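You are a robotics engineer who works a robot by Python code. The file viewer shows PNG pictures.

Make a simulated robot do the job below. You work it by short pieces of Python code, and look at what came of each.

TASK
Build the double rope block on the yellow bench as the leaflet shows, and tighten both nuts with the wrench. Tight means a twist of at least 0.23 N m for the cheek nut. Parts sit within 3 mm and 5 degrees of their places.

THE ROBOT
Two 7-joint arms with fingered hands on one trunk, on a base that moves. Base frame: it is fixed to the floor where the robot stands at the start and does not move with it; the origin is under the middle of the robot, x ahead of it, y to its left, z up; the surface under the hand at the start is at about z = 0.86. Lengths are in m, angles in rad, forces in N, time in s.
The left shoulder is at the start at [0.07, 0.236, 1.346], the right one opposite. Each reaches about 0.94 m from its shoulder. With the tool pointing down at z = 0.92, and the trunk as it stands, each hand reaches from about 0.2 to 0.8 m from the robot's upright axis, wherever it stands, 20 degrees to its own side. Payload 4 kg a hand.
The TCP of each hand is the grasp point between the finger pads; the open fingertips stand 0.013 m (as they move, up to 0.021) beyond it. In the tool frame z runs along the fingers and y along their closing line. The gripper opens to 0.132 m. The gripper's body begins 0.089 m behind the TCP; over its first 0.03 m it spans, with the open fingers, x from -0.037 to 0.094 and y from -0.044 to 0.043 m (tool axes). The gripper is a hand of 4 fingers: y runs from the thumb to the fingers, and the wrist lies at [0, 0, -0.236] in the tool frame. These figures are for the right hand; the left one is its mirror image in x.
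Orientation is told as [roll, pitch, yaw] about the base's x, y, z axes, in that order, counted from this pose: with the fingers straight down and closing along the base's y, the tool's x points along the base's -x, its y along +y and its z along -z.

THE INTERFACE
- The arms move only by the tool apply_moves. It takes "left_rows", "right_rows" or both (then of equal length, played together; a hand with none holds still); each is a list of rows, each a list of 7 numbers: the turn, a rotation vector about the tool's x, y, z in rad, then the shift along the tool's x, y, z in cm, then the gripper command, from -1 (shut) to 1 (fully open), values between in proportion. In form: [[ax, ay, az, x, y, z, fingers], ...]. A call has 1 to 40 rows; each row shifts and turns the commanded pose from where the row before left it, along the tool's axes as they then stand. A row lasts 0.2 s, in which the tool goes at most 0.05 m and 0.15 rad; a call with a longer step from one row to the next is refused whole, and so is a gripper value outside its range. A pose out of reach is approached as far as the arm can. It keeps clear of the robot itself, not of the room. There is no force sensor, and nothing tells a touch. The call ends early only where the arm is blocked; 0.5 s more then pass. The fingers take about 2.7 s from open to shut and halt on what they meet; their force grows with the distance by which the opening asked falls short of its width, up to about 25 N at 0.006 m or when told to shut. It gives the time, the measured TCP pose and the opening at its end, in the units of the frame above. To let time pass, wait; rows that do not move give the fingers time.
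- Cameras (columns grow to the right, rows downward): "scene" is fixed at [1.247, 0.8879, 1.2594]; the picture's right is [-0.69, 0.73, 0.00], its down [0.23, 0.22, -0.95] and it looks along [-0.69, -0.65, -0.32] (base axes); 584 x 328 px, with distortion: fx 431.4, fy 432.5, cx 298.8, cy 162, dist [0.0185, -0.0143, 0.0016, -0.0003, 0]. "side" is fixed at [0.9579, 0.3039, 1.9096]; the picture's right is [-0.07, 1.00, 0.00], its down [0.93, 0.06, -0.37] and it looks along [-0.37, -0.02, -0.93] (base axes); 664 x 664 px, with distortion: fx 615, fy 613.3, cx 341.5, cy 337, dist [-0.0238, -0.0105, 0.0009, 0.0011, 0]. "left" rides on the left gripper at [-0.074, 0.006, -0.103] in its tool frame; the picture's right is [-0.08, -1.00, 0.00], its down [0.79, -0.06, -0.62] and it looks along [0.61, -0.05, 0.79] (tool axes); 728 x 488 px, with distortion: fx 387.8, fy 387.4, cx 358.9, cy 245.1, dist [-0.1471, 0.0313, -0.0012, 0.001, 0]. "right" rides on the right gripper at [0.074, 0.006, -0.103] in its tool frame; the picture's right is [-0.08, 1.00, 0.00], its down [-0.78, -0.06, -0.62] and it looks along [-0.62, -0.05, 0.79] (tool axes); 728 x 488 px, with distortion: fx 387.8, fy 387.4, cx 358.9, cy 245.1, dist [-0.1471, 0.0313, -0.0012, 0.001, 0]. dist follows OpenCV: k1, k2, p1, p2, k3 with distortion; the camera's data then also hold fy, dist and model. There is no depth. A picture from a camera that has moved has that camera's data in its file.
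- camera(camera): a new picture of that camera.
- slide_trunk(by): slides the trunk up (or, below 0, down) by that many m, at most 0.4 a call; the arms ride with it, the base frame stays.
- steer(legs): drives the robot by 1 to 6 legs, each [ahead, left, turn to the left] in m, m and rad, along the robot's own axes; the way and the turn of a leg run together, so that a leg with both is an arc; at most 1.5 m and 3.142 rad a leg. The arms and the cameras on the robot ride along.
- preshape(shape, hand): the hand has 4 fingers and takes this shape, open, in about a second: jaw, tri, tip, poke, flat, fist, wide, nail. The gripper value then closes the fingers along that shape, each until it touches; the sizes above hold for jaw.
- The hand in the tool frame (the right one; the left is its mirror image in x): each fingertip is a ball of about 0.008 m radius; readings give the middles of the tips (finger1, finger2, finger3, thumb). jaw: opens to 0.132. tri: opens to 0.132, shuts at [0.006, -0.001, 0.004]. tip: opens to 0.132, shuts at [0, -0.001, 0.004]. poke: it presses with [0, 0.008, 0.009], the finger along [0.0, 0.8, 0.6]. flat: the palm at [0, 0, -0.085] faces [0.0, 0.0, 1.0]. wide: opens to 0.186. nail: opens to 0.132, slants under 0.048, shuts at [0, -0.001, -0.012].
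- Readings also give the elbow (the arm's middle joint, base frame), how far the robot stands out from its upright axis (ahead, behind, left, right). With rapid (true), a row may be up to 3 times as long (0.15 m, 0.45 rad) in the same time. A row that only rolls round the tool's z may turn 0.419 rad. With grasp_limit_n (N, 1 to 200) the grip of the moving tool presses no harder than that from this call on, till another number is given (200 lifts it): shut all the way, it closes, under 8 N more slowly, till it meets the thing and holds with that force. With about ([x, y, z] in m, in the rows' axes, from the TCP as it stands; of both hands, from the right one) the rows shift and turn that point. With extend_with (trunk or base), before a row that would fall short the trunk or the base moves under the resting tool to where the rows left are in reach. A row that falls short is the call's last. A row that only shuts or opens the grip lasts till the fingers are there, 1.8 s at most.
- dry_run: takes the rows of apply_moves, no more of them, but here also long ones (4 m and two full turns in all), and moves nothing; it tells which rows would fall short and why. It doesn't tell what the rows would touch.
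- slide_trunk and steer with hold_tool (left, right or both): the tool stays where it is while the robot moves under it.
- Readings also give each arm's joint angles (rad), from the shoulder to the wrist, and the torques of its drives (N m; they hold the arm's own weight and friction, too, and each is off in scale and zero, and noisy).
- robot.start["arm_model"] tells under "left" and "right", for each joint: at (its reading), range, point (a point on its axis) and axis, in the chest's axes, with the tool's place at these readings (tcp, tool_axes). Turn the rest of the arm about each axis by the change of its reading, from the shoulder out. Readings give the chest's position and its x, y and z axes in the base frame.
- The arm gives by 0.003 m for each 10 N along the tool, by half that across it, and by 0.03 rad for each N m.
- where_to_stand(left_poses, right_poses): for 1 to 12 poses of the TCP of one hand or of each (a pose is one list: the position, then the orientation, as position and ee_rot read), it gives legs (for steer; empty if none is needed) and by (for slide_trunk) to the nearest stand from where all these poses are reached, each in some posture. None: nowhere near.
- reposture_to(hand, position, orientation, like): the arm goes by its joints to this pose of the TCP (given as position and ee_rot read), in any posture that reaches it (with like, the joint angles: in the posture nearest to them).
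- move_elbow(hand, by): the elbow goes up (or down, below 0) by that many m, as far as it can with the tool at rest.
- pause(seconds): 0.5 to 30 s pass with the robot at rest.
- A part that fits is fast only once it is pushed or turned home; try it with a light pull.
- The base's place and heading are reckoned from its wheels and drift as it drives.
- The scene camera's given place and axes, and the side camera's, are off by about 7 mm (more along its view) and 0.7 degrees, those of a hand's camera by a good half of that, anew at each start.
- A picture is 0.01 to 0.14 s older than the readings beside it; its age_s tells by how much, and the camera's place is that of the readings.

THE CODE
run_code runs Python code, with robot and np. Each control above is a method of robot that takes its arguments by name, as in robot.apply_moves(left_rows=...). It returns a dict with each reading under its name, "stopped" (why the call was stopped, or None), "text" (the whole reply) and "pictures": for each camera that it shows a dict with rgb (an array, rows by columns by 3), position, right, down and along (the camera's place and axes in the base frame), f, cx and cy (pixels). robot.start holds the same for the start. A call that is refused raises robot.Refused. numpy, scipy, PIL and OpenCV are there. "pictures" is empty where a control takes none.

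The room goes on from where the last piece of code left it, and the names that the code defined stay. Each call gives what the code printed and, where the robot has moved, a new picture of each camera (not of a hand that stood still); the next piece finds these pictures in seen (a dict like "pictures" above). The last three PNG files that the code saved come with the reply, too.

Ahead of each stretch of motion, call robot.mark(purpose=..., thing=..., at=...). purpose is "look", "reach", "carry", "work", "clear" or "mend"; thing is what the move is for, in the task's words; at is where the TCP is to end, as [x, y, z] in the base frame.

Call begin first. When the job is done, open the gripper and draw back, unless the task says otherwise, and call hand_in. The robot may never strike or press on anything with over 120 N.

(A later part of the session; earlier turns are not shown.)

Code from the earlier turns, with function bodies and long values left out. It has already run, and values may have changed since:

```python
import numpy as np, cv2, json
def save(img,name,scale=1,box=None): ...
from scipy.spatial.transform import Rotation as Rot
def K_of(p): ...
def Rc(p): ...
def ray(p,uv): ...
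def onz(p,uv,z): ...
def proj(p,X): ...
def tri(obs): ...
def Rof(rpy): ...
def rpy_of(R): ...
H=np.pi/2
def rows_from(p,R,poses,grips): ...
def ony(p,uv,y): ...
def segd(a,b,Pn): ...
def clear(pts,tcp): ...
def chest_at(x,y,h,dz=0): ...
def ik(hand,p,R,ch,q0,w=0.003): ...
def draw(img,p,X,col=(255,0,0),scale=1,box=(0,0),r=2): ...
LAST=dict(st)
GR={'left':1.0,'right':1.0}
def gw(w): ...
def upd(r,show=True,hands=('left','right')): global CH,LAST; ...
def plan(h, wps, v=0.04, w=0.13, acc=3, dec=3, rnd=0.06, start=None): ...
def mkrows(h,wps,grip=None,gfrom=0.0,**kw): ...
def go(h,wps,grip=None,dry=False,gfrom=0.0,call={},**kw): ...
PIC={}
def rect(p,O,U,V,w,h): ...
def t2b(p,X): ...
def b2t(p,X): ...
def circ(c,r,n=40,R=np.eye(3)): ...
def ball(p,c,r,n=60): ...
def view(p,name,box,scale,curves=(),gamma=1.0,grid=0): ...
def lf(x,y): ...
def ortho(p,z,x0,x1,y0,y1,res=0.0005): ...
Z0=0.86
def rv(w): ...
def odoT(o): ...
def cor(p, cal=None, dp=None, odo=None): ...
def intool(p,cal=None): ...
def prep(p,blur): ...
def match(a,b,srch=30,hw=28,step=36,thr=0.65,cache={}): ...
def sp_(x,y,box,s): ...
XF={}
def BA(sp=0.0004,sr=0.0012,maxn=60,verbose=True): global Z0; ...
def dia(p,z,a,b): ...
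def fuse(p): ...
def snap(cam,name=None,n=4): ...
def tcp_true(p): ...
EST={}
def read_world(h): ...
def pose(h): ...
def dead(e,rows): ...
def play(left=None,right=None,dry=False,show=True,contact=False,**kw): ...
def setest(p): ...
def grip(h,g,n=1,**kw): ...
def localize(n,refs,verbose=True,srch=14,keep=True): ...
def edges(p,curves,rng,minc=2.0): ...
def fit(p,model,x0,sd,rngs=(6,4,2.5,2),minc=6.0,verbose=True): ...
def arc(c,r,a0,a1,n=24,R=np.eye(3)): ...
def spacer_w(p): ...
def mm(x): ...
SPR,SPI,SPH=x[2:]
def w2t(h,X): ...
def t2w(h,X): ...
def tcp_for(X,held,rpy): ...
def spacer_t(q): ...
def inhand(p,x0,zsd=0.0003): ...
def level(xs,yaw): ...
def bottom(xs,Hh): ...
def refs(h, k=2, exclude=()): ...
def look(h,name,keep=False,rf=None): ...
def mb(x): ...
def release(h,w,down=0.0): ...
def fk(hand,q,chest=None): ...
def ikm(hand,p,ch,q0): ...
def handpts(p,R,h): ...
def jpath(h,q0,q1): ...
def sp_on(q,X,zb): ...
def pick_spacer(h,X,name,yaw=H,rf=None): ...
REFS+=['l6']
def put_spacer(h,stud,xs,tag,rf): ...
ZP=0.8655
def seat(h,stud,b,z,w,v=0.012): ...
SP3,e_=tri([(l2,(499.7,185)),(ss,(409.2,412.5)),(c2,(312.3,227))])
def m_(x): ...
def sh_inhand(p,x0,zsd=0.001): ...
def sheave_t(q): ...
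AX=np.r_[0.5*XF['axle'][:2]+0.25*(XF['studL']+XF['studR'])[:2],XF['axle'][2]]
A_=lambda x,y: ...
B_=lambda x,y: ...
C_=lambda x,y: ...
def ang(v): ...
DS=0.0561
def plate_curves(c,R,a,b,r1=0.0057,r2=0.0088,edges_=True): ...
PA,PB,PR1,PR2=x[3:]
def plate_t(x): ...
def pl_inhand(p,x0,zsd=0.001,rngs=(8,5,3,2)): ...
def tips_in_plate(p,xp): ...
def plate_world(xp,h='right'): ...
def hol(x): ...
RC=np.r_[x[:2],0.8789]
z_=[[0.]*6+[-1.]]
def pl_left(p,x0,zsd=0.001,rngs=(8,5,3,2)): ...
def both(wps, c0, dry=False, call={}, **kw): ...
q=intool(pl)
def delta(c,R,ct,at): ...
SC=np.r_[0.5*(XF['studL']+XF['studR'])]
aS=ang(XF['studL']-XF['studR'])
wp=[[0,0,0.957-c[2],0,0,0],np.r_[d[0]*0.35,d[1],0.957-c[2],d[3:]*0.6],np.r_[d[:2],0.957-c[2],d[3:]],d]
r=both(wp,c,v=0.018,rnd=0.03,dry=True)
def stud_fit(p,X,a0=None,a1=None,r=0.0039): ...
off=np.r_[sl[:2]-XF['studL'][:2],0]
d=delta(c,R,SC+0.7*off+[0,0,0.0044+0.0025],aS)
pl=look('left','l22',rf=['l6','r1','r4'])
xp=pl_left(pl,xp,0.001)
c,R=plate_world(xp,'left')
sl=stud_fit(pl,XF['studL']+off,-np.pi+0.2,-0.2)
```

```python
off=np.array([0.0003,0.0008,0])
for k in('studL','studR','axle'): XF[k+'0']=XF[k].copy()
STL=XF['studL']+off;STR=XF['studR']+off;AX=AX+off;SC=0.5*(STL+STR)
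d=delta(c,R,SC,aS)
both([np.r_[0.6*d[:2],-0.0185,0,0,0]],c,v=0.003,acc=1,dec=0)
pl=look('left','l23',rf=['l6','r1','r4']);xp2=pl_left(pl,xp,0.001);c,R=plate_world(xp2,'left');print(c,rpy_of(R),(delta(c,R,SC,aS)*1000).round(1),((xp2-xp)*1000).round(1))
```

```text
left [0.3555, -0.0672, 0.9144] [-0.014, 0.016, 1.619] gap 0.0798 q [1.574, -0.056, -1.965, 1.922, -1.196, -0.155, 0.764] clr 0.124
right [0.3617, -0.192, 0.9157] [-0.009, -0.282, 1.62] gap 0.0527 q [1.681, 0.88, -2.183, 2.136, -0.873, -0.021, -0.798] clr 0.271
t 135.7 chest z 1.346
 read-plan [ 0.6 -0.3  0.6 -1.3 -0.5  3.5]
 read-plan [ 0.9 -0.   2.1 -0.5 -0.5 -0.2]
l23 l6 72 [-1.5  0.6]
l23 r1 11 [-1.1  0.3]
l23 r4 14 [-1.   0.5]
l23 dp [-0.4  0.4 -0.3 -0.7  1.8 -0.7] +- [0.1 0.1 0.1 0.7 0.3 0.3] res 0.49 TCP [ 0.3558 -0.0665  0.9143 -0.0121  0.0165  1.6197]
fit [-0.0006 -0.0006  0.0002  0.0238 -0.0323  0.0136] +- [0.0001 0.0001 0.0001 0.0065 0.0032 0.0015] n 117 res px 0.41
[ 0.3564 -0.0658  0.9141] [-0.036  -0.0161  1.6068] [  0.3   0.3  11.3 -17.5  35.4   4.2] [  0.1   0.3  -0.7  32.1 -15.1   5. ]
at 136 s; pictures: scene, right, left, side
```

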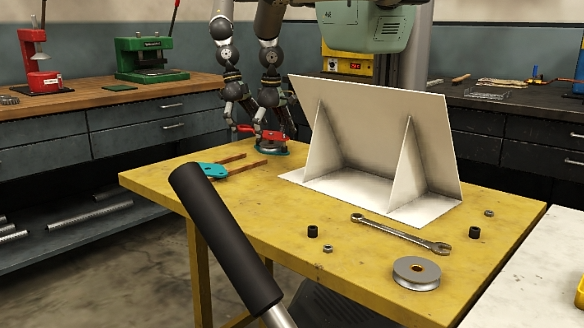

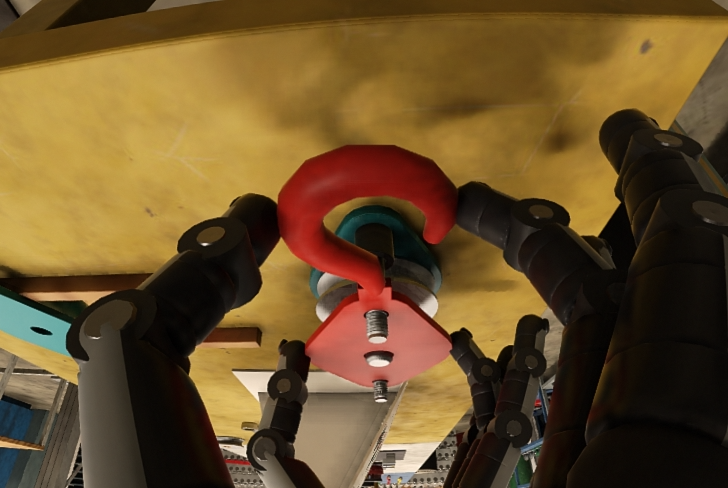

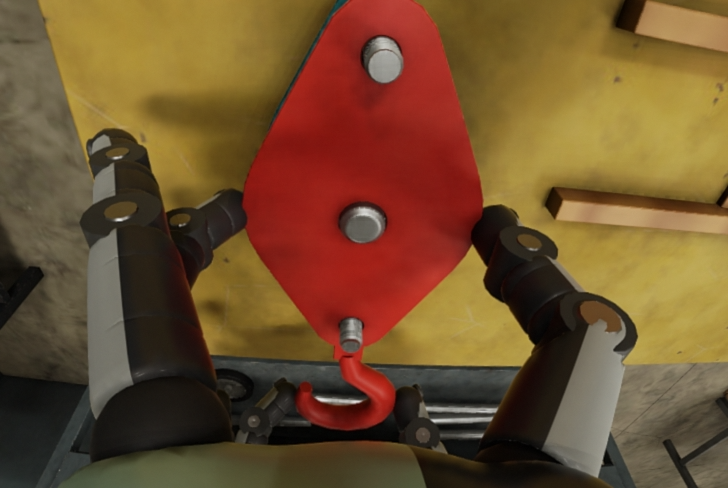

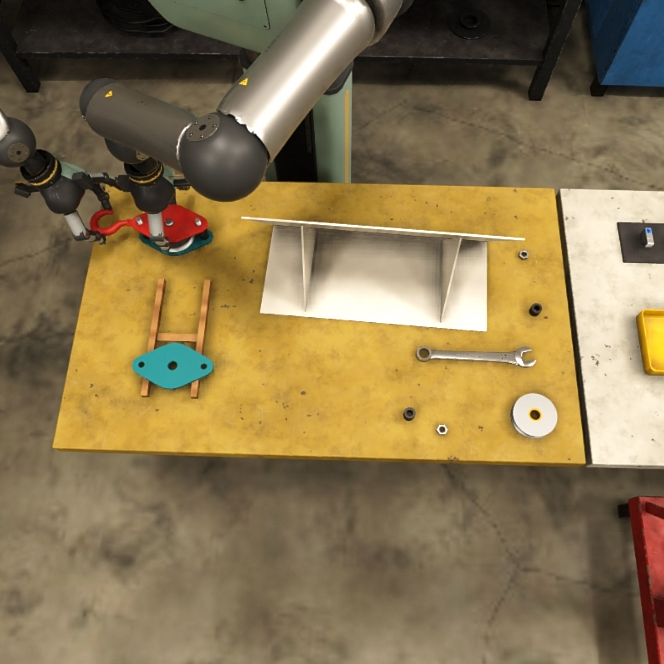

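```python
both([[0,0,0.8886-0.9135,0.005,0,0]],c,v=0.006,acc=1,dec=2)
pl=look('left','l24',rf=['l6','r1','r4'])
def plate_t2(x): # edges and the visible parts of the holes
    R=rv(x[3:6]);c=x[:3];cv_=plate_curves(c,R,PA,PB,PR1,PR2)[3:]
    return cv_+[arc(c-DS*R[:,0],0.0167,np.pi-0.9,np.pi+0.9,16,R)][:0]
x2=fit(intool(pl),plate_t2,xp,[.001,.001,.002,.01,.02,.02],rngs=(5,3,2));c,R=plate_world(x2,'left');print(c,rpy_of(R))
c5=snap('scene','c5',6);view(c5,'a.png',(220,115,300,165),14)
```

```text
left [0.3553, -0.0672, 0.8906] [-0.014, 0.016, 1.619] gap 0.0797 q [1.532, -0.068, -2.005, 1.881, -1.168, -0.19, 0.733] clr 0.109
right [0.3613, -0.1925, 0.891] [-0.009, -0.282, 1.62] gap 0.0527 q [1.574, 0.883, -2.128, 2.089, -0.876, -0.061, -0.848] clr 0.272
t 137.3 chest z 1.346
 read-plan [ 0.5  0.1  1.2 -1.6  4.5  1.9]
 read-plan [ 0.1 -0.5  2.1 -0.   4.7 -0.2]
l24 l6 69 [-1.2  0.7]
l24 r1 16 [-0.8  0.5]
l24 r4 21 [-0.9  0.7]
l24 dp [-0.3  0.4 -0.5 -0.7  1.1 -1.1] +- [0.1 0.1 0.1 0.6 0.3 0.3] res 0.53 TCP [ 0.3551 -0.0665  0.8907 -0.0125  0.0155  1.6194]
fit [-0.0008 -0.0013  0.0007 -0.0096 -0.0251  0.0092] +- [0.0001 0.0001 0.0004 0.0074 0.0104 0.0024] n 62 res px 0.04
[ 0.3564 -0.0657  0.8899] [-0.0028 -0.0097  1.6104]
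at 137 s; pictures: scene, right, left, side, a.png
```

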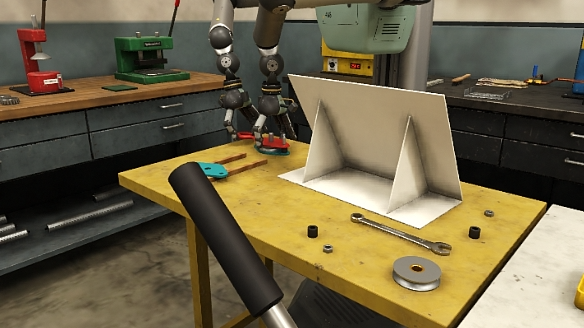

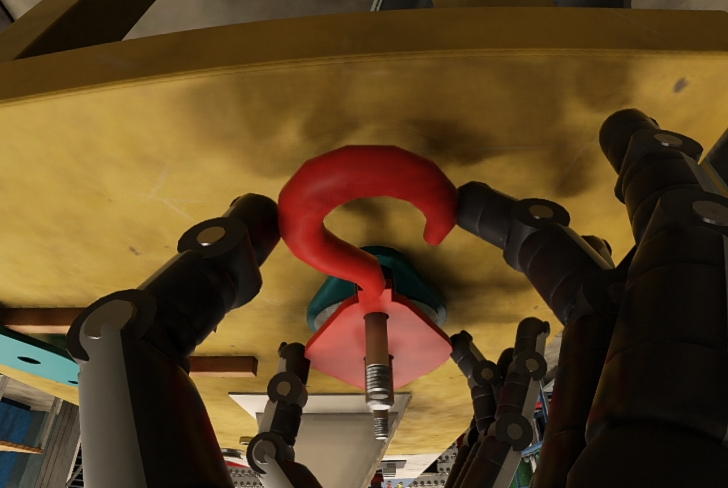

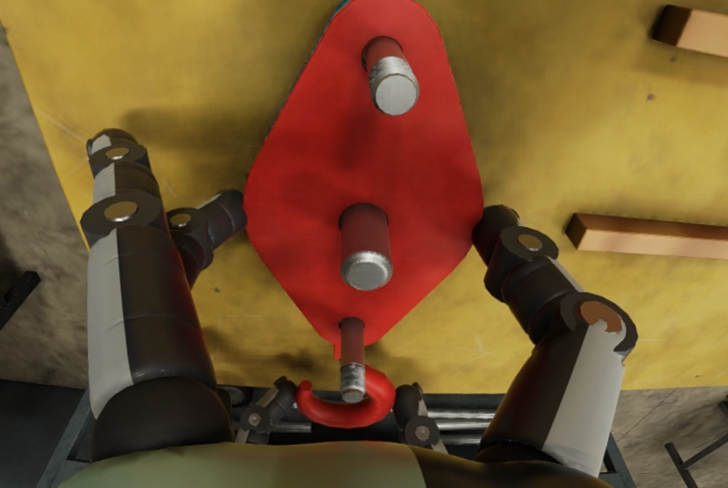

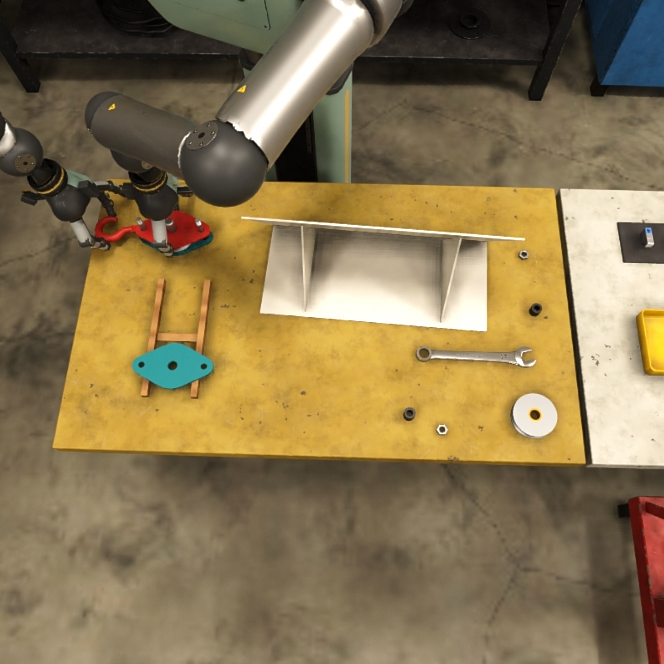

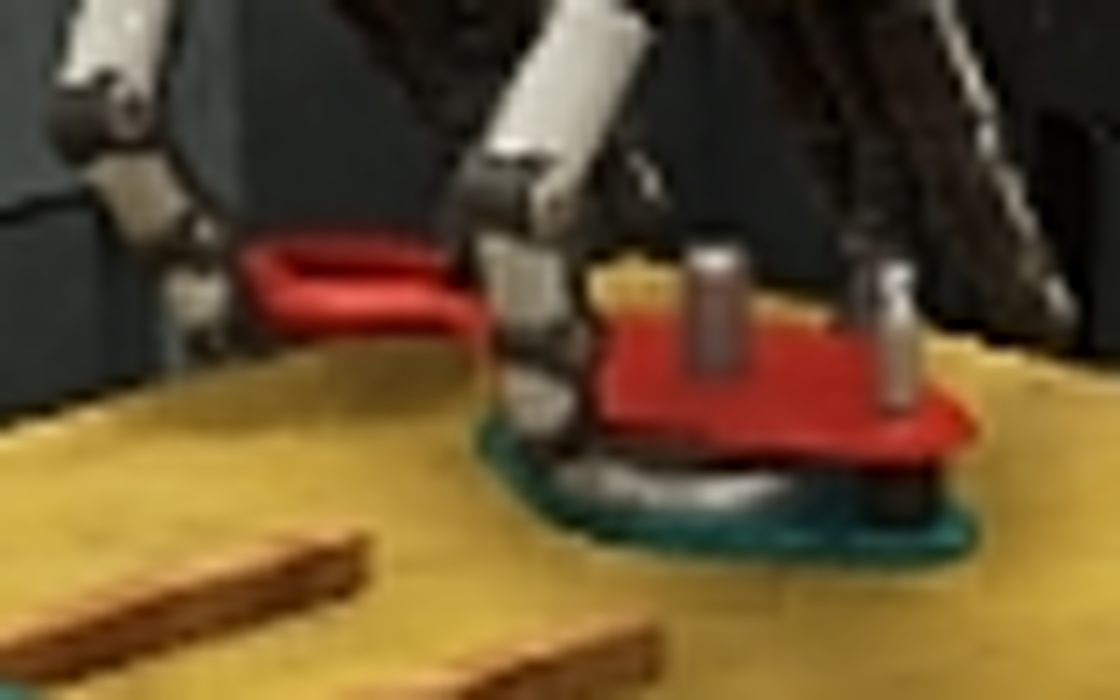

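```python
robot.mark(purpose='clear',thing='hook plate',at=[0.355,-0.066,0.98])
dl=Rof(EST['left'][3:]).T@np.array([0,0,-0.1]);dr=Rof(EST['right'][3:]).T@np.array([0,0,-0.1])
play(left=[[0,0,0,*map(float,dl),-1.],[0.]*6+[gw(0.1)]],right=[[0,0,0,*map(float,dr),-1.],[0.]*6+[gw(0.072)]])
pl=look('left','l25',rf=['l6','r1','r4'])
x2=fit(intool(pl),plate_t2,x2,[.001,.001,.002,.01,.02,.02],rngs=(5,3,2));c,R=plate_world(x2,'left');print(c,rpy_of(R))
robot.mark(purpose='reach',thing='third spacer',at=[float(SP3[0]),float(SP3[1]),0.874])
e=EST['left'];e2=EST['right']
rl=mkrows('left',[np.r_[e[:2],0.985,0,0,H],[0.62,-0.04,0.985,0,0,H],np.r_[SP3[:2]+[0.0004,0],0.97,0,0,H],np.r_[SP3[:2]+[0.0004,0],0.903,0,0,H]],grip=gw(0.032),gfrom=0.3,rnd=0.06)
rr=mkrows('right',[e2+[0,-0.01,0.07,0,0,0],[0.40,-0.33,1.0,0,0,H]],rnd=0.04,v=0.03)
r=play(left=rl,right=rr,dry=True)
if 'every row is in reach' in r['text'] and LAST['left_finger_gap']>0.09:
    play(left=rl,right=rr)
    p=look('left','l26',rf=['l16','l9','l2']);q=cor(p);X3=sp_on(q,SP3,Z0)
    view(q,'a.png',(250,110,490,270),4,spacer_w(q)(np.r_[X3,0,0]),gamma=0.6,grid=20)
    c5=snap('scene','c5',6);view(c5,'b.png',(220,115,300,165),14)
```

```text
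left [0.3549, -0.0687, 0.8889] [-0.014, 0.015, 1.619] gap 0.0997 q [1.529, -0.07, -2.007, 1.876, -1.164, -0.192, 0.731] clr 0.108
right [0.3612, -0.1937, 0.8881] [-0.01, -0.284, 1.619] gap 0.0728 q [1.571, 0.883, -2.129, 2.084, -0.873, -0.061, -0.852] clr 0.273
t 138.9 chest z 1.346
 read-plan [ 0.7 -1.5 -0.8 -1.5 -0.5  2.2]
 read-plan [-0.  -1.5 -0.6 -1.   0.8 -1.1]
l25 l6 66 [-0.8 -0. ]
l25 r1 17 [-0.5 -0. ]
l25 r4 26 [-0.8 -0.1]
l25 dp [-0.4  0.1  0.2 -0.   1.  -0.9] +- [0.1 0.1 0.1 0.6 0.3 0.3] res 0.51 TCP [ 0.355  -0.067   0.8888 -0.0126  0.0146  1.619 ]
fit [-0.0011 -0.0014 -0.0012 -0.0107 -0.0281  0.0095] +- [0.0001 0.0001 0.0004 0.0073 0.0102 0.0024] n 62 res px 0.05
[ 0.3564 -0.0658  0.89  ] [-0.0019 -0.0136  1.6098]
24 every row is in reach
left fingertips at the last pose, as now bent (base frame): [[0.587, 0.425, 0.916], [0.629, 0.402, 0.901], [0.585, 0.379, 0.916], [0.747, 0.402, 0.903]]
right fingertips at the last pose, as now bent (base frame): [[0.299, -0.354, 1.011], [0.355, -0.331, 0.995], [0.298, -0.308, 1.011], [0.445, -0.331, 0.996]]
left [0.6874, 0.4037, 0.9084] [0.0, -0.005, 1.57] gap 0.033 q [1.731, 1.129, -2.208, 1.525, -1.082, 0.084, -0.843] clr 0.132
right [0.3988, -0.3327, 0.9988] [0.0, 0.003, 1.574] gap 0.0727 q [1.906, 0.96, -2.108, 2.028, -1.255, 0.054, -0.883] clr 0.41
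t 144.8 chest z 1.342
 read-plan [ 1.5  3.1  5.4  0.  -5.   1.8]
 read-plan [ 0.5 -1.8 -1.2  0.   3.   5.8]
l26 l16 195 [0.1 0.9]
l26 l9 70 [-0.   1.1]
l26 l2 130 [0.1 1. ]
l26 dp [ 0.   0.1 -0.8 -0.6 -0.3 -0.2] +- [0.1 0.  0.1 0.3 0.2 0.2] res 0.46 TCP [ 0.6874  0.4051  0.9072 -0.0004 -0.0053  1.571 ]
fit [0.6857 0.4024] +- [0.     0.0001] n 106 res px 0.56
at 145 s; pictures: scene, right, left, side, a.png, b.png
```

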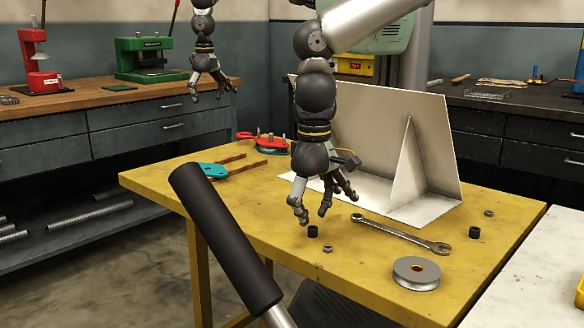

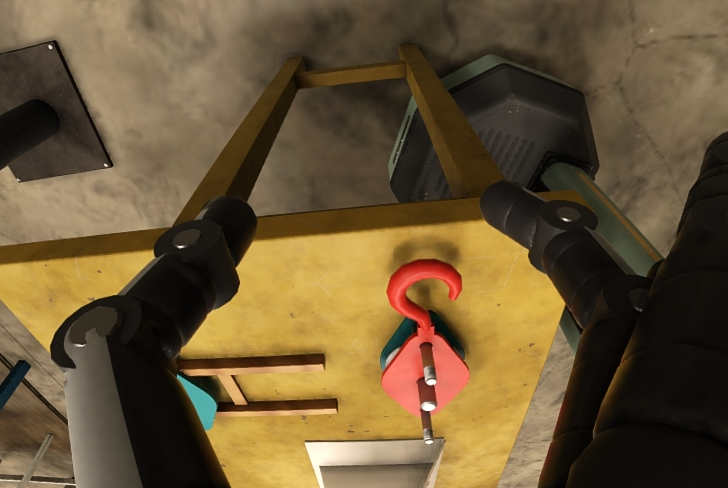

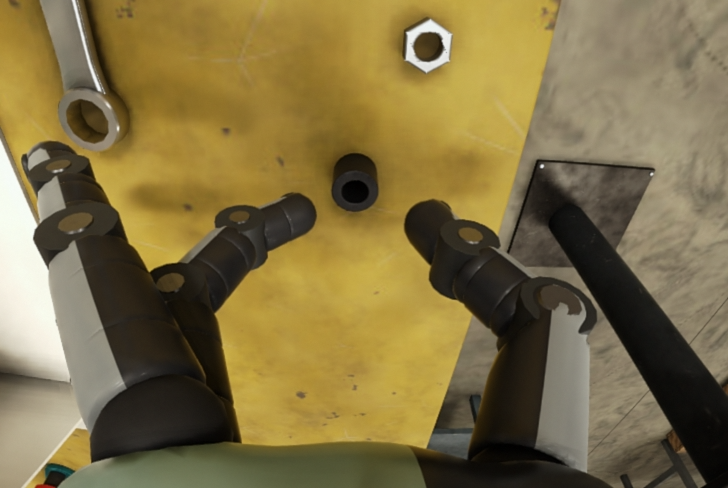

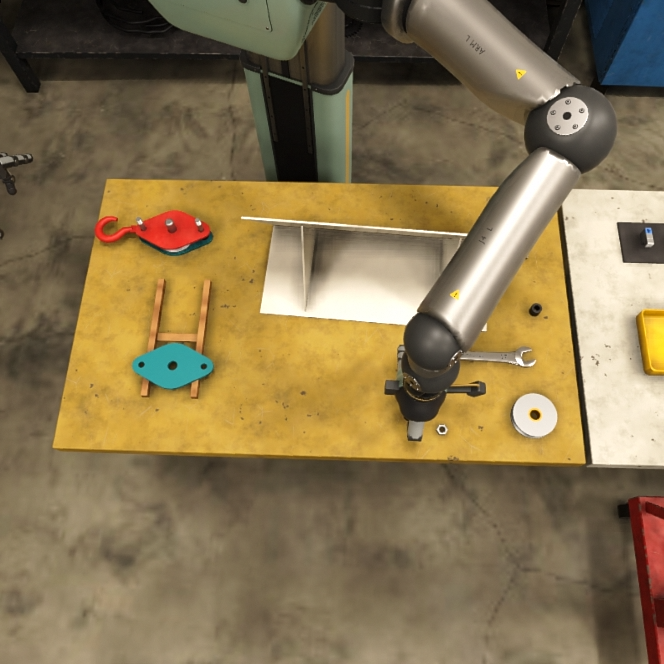

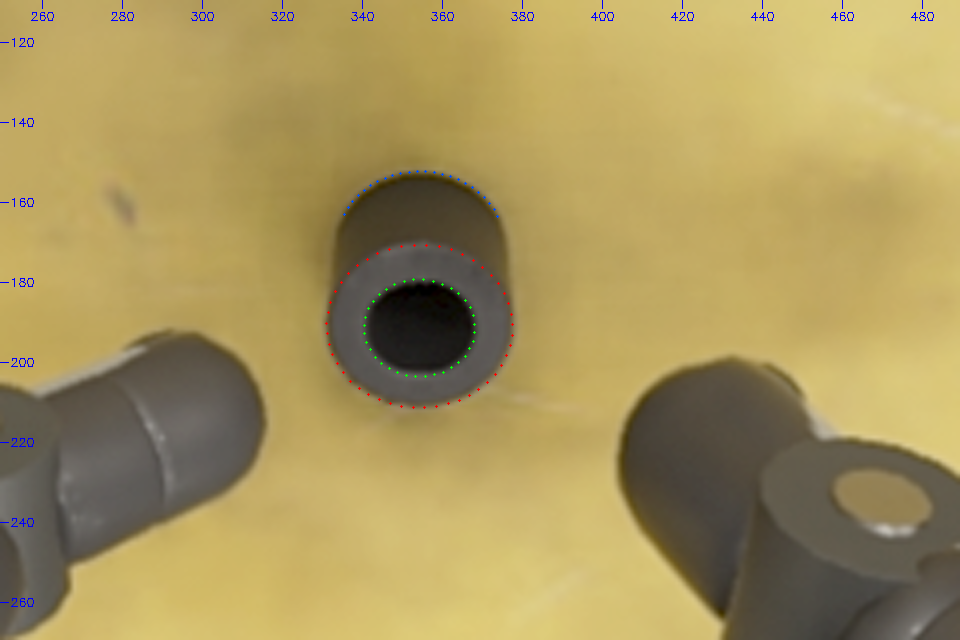

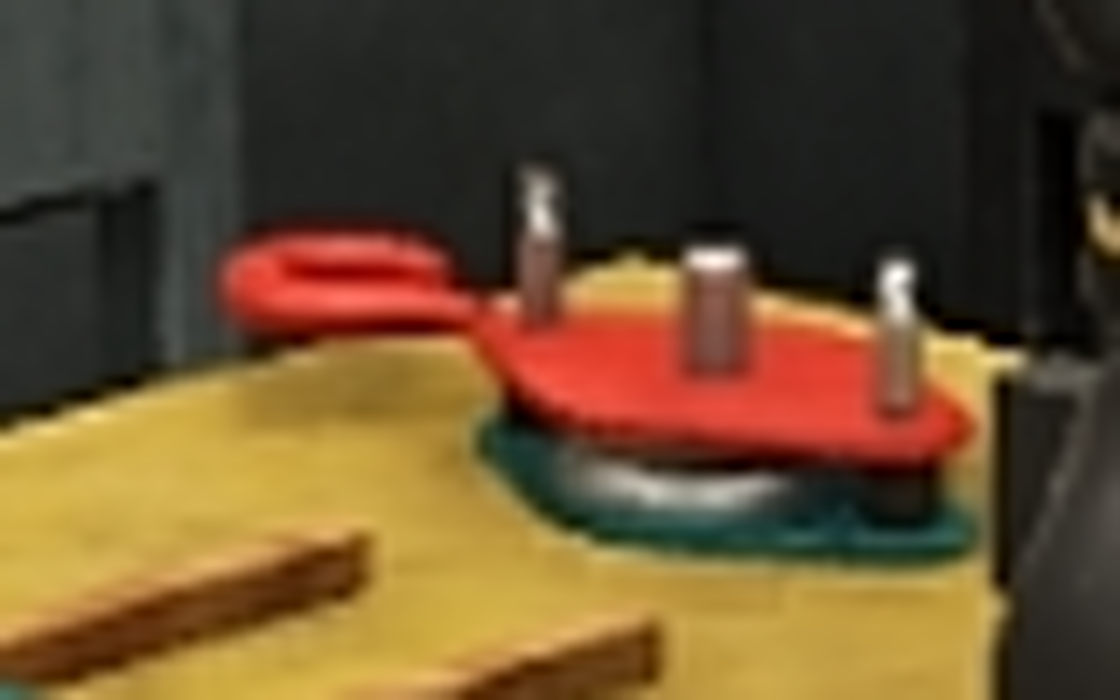

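```python
ZR=0.889
xs=pick_spacer('left',X3,'l27',rf=['l26','l16'])
e=EST['left'];rpy=np.array([0,0,H])
robot.mark(purpose='carry',thing='third spacer',at=[float(STR[0]),float(STR[1]),0.904])
if LAST['left_finger_gap']>0.012:
    go('left',[e+[0,0,0.012,0,0,0]],v=0.006,acc=1,dec=0,call=dict(show=False));p=snap('left');xs=inhand(p,xs)
    tg=tcp_for(STR+[0,0,0.022],bottom(xs,SPH),rpy)
    wp=[np.r_[e[:2],0.97,rpy],[0.62,-0.07,0.98,0,0,H],np.r_[tg[:2],0.982,rpy],tg]
    r=go('left',wp,v=0.035,rnd=0.07,dry=True)
    if 'every row is in reach' in r['text']:
        go('left',wp,v=0.035,rnd=0.07)
        p=look('left','l28',rf=['l6','r1','r4']);q=cor(p);xs=inhand(p,xs);print('bottom',t2w('left',bottom(xs,SPH)),STR)
        view(q,'a.png',(300,0,440,270),4,[t2w('left',c) for c in spacer_t(intool(p))(xs)]+[circ(STR,0.004),circ(AX,0.0065)],gamma=0.7,grid=20)
```

```text
left [0.6857, 0.3985, 0.8749] [-0.004, 0.0, 1.568] gap 0.0225 q [1.646, 1.103, -2.206, 1.496, -1.0, 0.07, -0.836] clr 0.113
t 147.0 chest z 1.342
 read-plan [-0.4 -1.5  0.4 -2.4  0.  -0.1]
l27 l26 116 [-1.3  1.7]
l27 l16 124 [-1.3  1.5]
l27 dp [-1.2  0.3 -0.9  0.   0.3 -0.1] +- [0.1 0.1 0.1 0.4 0.4 0.3] res 0.5 TCP [ 0.6847  0.4004  0.8743 -0.005   0.0004  1.5711]
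fit [0.6852 0.4025] +- [0.     0.0001] n 104 res px 0.73
fit [-0.0018 -0.0006 -0.0035 -0.0102  0.0174] +- [0.0002 0.0001 0.0003 0.0064 0.0047] n 101 res px 0.34
fit [-0.002   0.0001 -0.0031  0.0282  0.0297] +- [0.0002 0.0001 0.0003 0.0061 0.0054] n 110 res px 0.36
26 every row is in reach
left fingertips at the last pose, as now bent (base frame): [[0.262, -0.1, 0.97], [0.342, -0.123, 0.958], [0.262, -0.146, 0.969], [0.376, -0.123, 0.959]]
left [0.3585, -0.1236, 0.9619] [0.003, 0.002, 1.568] gap 0.0173 q [1.691, -0.168, -1.897, 1.775, -1.204, 0.044, 0.693] clr 0.182
t 153.8 chest z 1.3461
 read-plan [ 1.2  0.3 -0.8  3.   2.  -0.2]
l28 l6 43 [-0.5 -0.1]
l28 r1 47 [-0.3 -0.2]
l28 r4 81 [-0.4 -0.2]
l28 dp [-0.2 -0.2  0.   0.2  0.7  0.3] +- [0.1 0.2 0.1 0.9 0.4 0.2] res 0.46 TCP [ 0.3593 -0.1226  0.9629  0.0032  0.0018  1.5714]
fit [-0.0023 -0.0007 -0.0036 -0.021   0.0483] +- [0.0002 0.     0.0003 0.0062 0.0051] n 102 res px 0.35
bottom [ 0.3596 -0.1212  0.9482] [ 0.3589 -0.1216  0.9255]
at 154 s; pictures: scene, left, side, a.png
```

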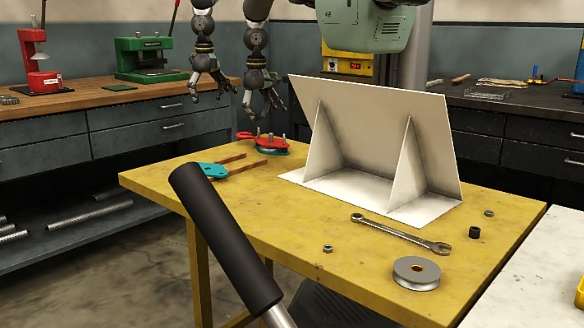

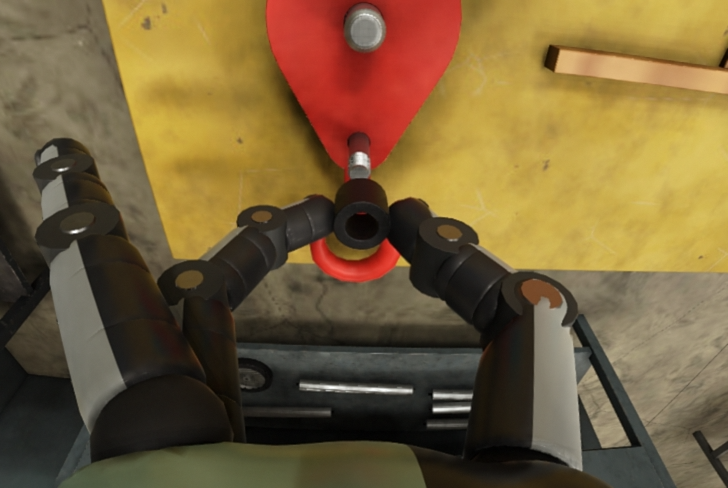

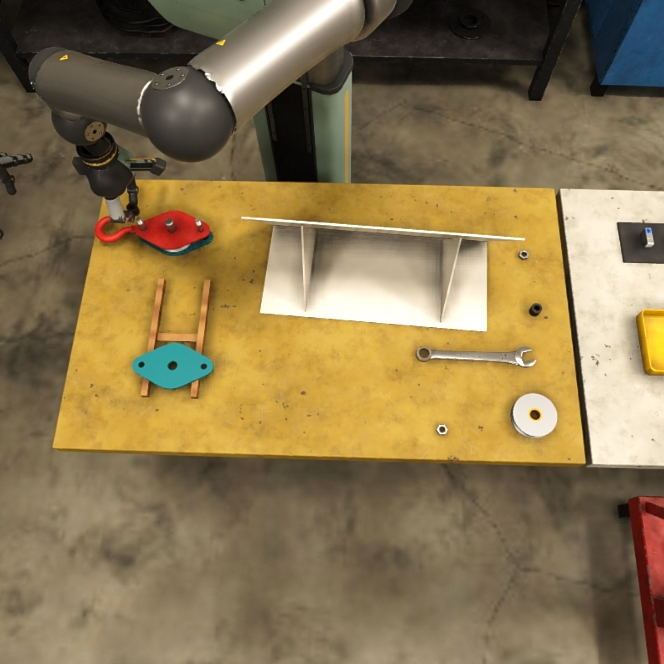

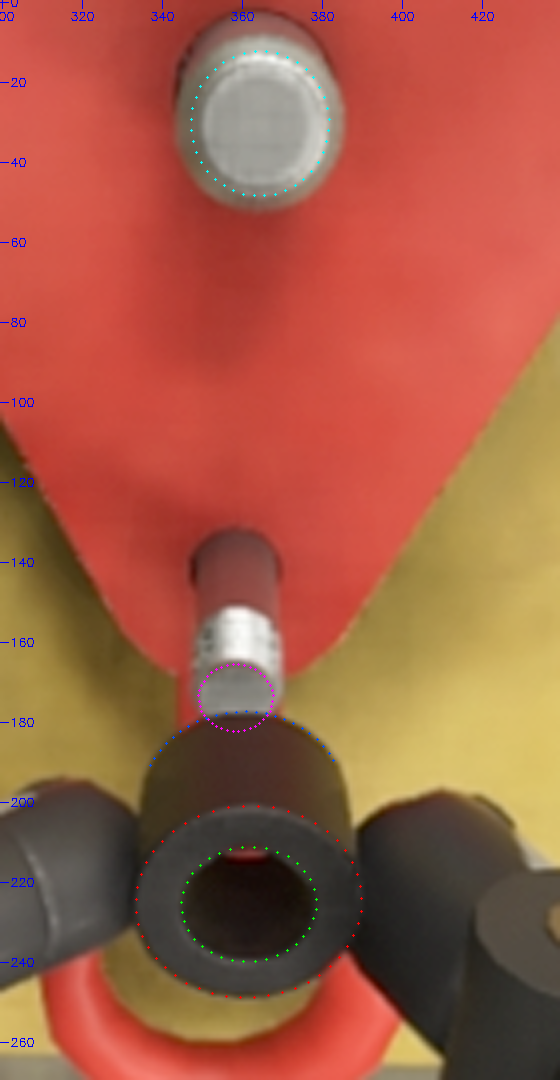

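```python
REFS+=['l28']
def put_spacer(h,stud,xs,tag,rf):
    e=EST[h];b=bottom(xs,SPH);d=t2w(h,b)-stud
    go(h,[e+np.r_[-0.7*d[:2],0.003-d[2],0,0,0]],v=0.008,acc=1,dec=1,call=dict(show=False))
    p=look(h,tag+'a',rf=rf);xs=inhand(p,xs);b=bottom(xs,SPH);d=t2w(h,b)-stud;print('off',(d*1000).round(1))
    if np.linalg.norm(d[:2])>0.0022: print('too far');return xs
    t1=EST[h]+np.r_[-0.6*d[:2],min(-0.0005,0.0015-d[2]),0,0,0]
    go(h,[t1,np.r_[t1[:2],EST[h][2]-d[2]-0.012,t1[3:]]],v=0.004,acc=1,dec=0,rnd=0.0005)
    p=look(h,tag+'b',rf=rf);x2=inhand(p,xs);print('off',((t2w(h,bottom(x2,SPH))-stud)*1000).round(1),'shift in hand',((x2-xs)*1000).round(1))
    view(cor(p),'a.png',(290,140,450,280),4,[circ(stud,0.0042)],gamma=0.6,grid=20)
    return x2
xs=put_spacer('left',STR,xs,'l29',['l28','r4'])
```

```text
l29a l28 169 [-0.9  0.1]
l29a r4 77 [-0.7  0. ]
l29a dp [-0.6 -0.3 -0.5 -0.1  0.1  1.2] +- [0.1 0.2 0.1 0.7 0.4 0.2] res 0.32 TCP [ 0.3589 -0.1222  0.9437  0.0028  0.0028  1.5715]
fit [-0.0023 -0.0003 -0.0033  0.0071  0.0533] +- [0.0002 0.     0.0003 0.0064 0.0049] n 101 res px 0.34
off [0.4 0.8 3.2]
left [0.3574, -0.1237, 0.9286] [0.003, 0.004, 1.568] gap 0.0163 q [1.635, -0.192, -1.972, 1.73, -1.148, -0.005, 0.67] clr 0.162
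t 156.9 chest z 1.3484
 read-plan [-0.1 -0.3  0.1  0.2  1.2 -0.8]
l29b l28 150 [-2.2  0.7]
l29b r4 69 [-1.9  0.6]
l29b dp [-1.5  0.  -0.8  0.1  1.   1.5] +- [0.1 0.2 0.1 0.8 0.4 0.3] res 0.42 TCP [ 0.3582 -0.1231  0.9278  0.0036  0.004   1.5726]
fit [-0.0022 -0.0005 -0.0034  0.0072  0.0715] +- [0.0002 0.     0.0002 0.0058 0.0048] n 105 res px 0.35
off [ -0.2  -0.7 -12.6] shift in hand [ 0.1 -0.1 -0.1  0.  18.2]
at 157 s; pictures: scene, left, side, a.png
```

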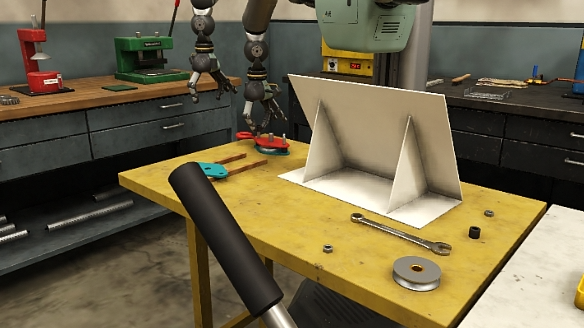

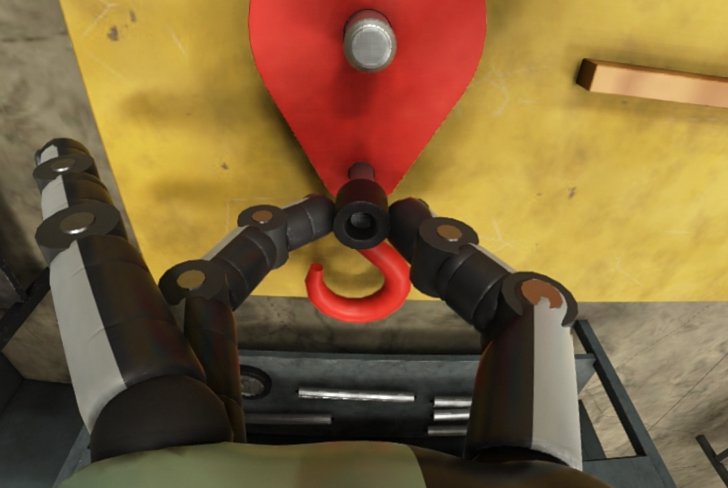

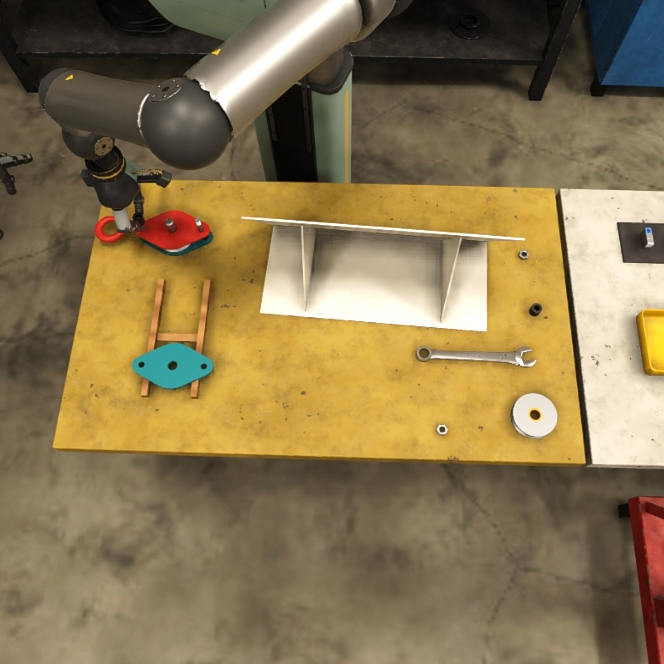

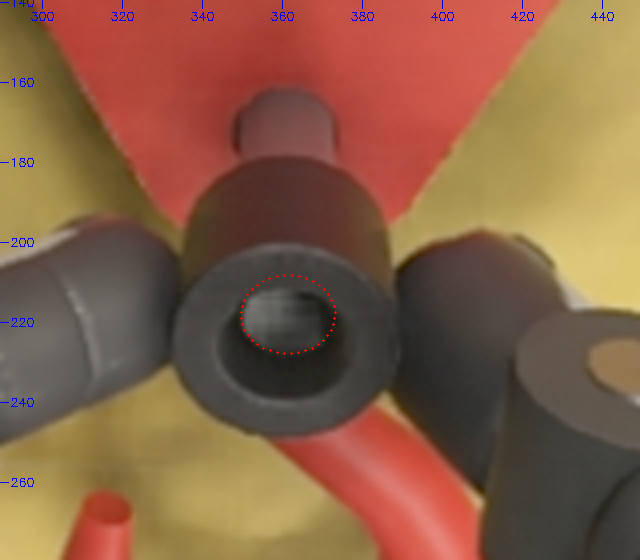

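```python
seat('left',STR,bottom(xs,SPH),ZR,0.032,v=0.01)
p=look('left','l30',rf=['l28','r4']);x2=inhand(p,xs);bz=t2w('left',bottom(x2,SPH));print(bz,((x2-xs)*1000).round(1))
robot.mark(purpose='clear',thing='third spacer',at=[0.358,-0.122,0.98])
release('left',0.033,float(np.clip(bz[2]-ZR,0,0.002)));print(LAST['left_finger_gap'])
ss=cor(PIC['s3']);SP4,e_=tri([(ss,(535.3,308.3)),(cor(PIC['c2']),(475,228.7))]);print(SP4,e_,onz(ss,(535.3,308.3),Z0+SPH))
view(ss,'a.png',(500,235,560,325),10,grid=10)
def drylong(h,wps):
    p,e=pose(h);print(robot.dry_run(**{h+'_rows':rows_from(p,Rof(e),[(np.array(w[:3],float),Rof(w[3:])) for w in wps],[GR[h]]*len(wps))})['text'])
e=EST['left']
there=[np.r_[e[:2],0.985,0,0,H],[0.62,-0.06,0.985,0,0,H],[0.64,0.63,0.985,0,0,H],[0.47,0.63,0.97,0,0,H],[0.47,0.63,0.874,0,0,H]]
drylong('left',there+there[::-1][1:-1]+[np.r_[STL[:2],0.98,0,0,H],np.r_[STL[:2],0.9,0,0,H]])
```

```text
left [0.3585, -0.1238, 0.9049] [0.003, 0.004, 1.568] gap 0.0163 q [1.592, -0.202, -2.011, 1.693, -1.122, -0.037, 0.644] clr 0.147
t 158.2 chest z 1.3484
 read-plan [ 1.4 -0.2  0.8 -0.6  0.  -1.9]
l30 l28 106 [-0.6 -0.1]
l30 r4 52 [-0.5 -0.2]
l30 dp [-0.3 -0.8 -0.4  0.1  0.8  2.4] +- [0.1 0.2 0.1 0.9 0.5 0.4] res 0.42 TCP [ 0.3587 -0.1231  0.9043  0.0035  0.0029  1.5729]
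fit [-0.0017 -0.0003 -0.0036  0.0072  0.0183] +- [0.0003 0.0001 0.0004 0.007  0.005 ] n 75 res px 0.37
[ 0.3591 -0.1218  0.8897] [  0.5   0.1  -0.2   0.1 -53.3]
0.0322
[0.4707 0.6299 0.8762] [array([ 0.7, -0.4]), array([-0.7,  0.2])] [0.4729 0.6279 0.8786]
every row is in reach
left fingertips at the last pose, as now bent (base frame): [[0.253, 0.013, 0.909], [0.328, -0.01, 0.894], [0.255, -0.033, 0.907], [0.379, -0.01, 0.896]]
at 160 s; pictures: scene, left, side, a.png
```

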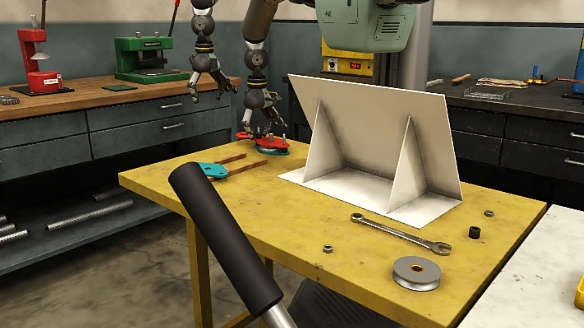

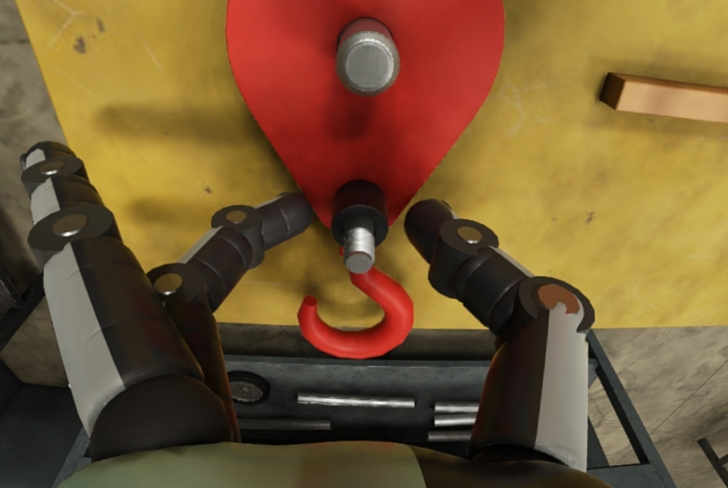

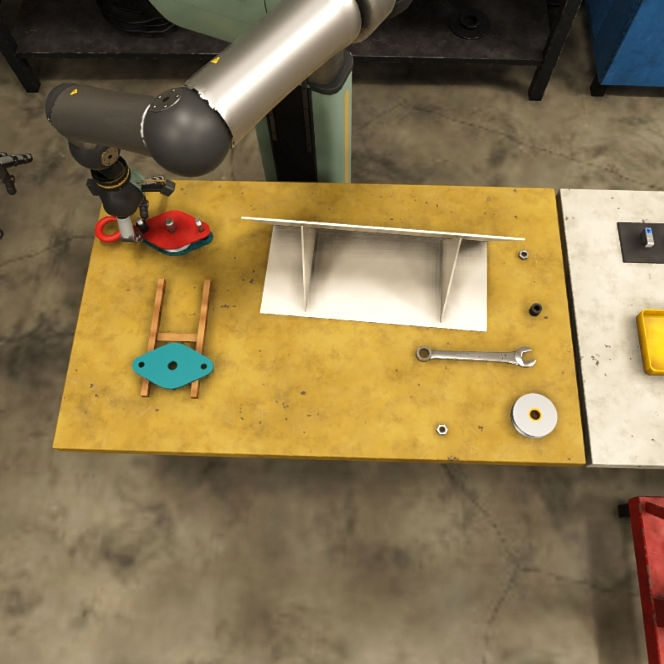

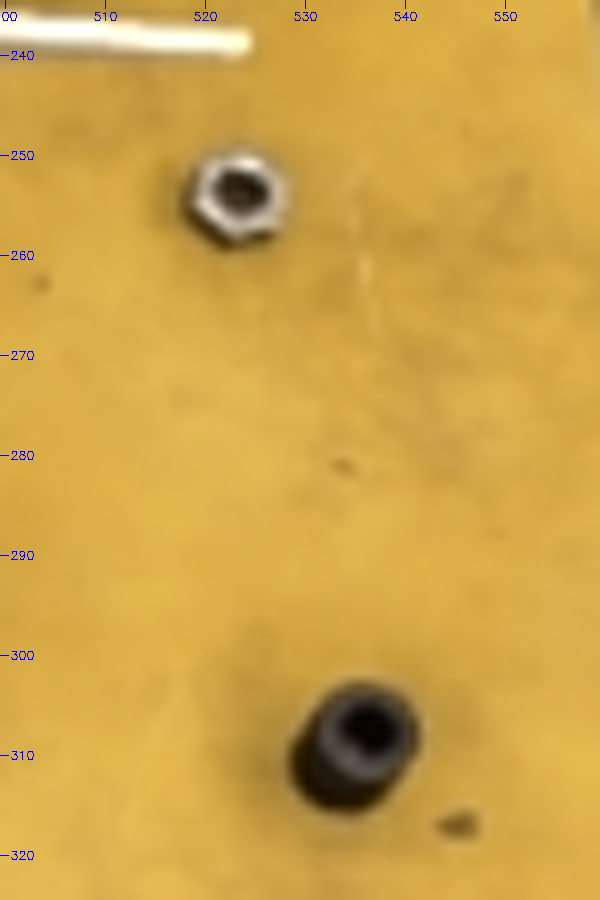

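```python
SP4=onz(ss,(536.3,307.5),Z0+SPH);print(SP4)
robot.mark(purpose='reach',thing='fourth spacer',at=[float(SP4[0]),float(SP4[1]),0.874])
e=EST['left']
go('left',[np.r_[e[:2],0.985,0,0,H],[0.63,-0.06,0.99,0,0,H],[0.64,0.6,1.0,0,0,H],[0.585,0.635,0.99,0,0,H]],rnd=0.06,v=0.045)
p=look('left','l31',rf=['s3','l2','l0','l16'],keep=True)
view(cor(p),'a.png',(200,0,728,330),2.5,grid=20)
```

```text
[0.4711 0.6298 0.8786]
left [0.6315, 0.5957, 1.0015] [-0.001, -0.001, 1.567] gap 0.032 q [2.126, 1.569, -2.217, 1.429, -1.478, 0.012, -1.381] clr 0.116
t 166.3 chest z 1.3448
 read-plan [ 45.7 -37.8  11.5  -1.   -1.   -1.2]
l31 s3 456 [ 0.1 -0.2]
l31 l2 264 [ 0.2 -0. ]
l31 l0 0 
l31 l16 278 [ 0.2 -0.3]
l31 dp [ 0.4  0.8  0.1 -1.2  1.  -0. ] +- [0.1 0.  0.1 0.1 0.2 0.1] res 0.43 TCP [0.631  0.5985 1.0011 0.0007 0.0005 1.5691]
at 166 s; pictures: scene, left, side, a.png
```

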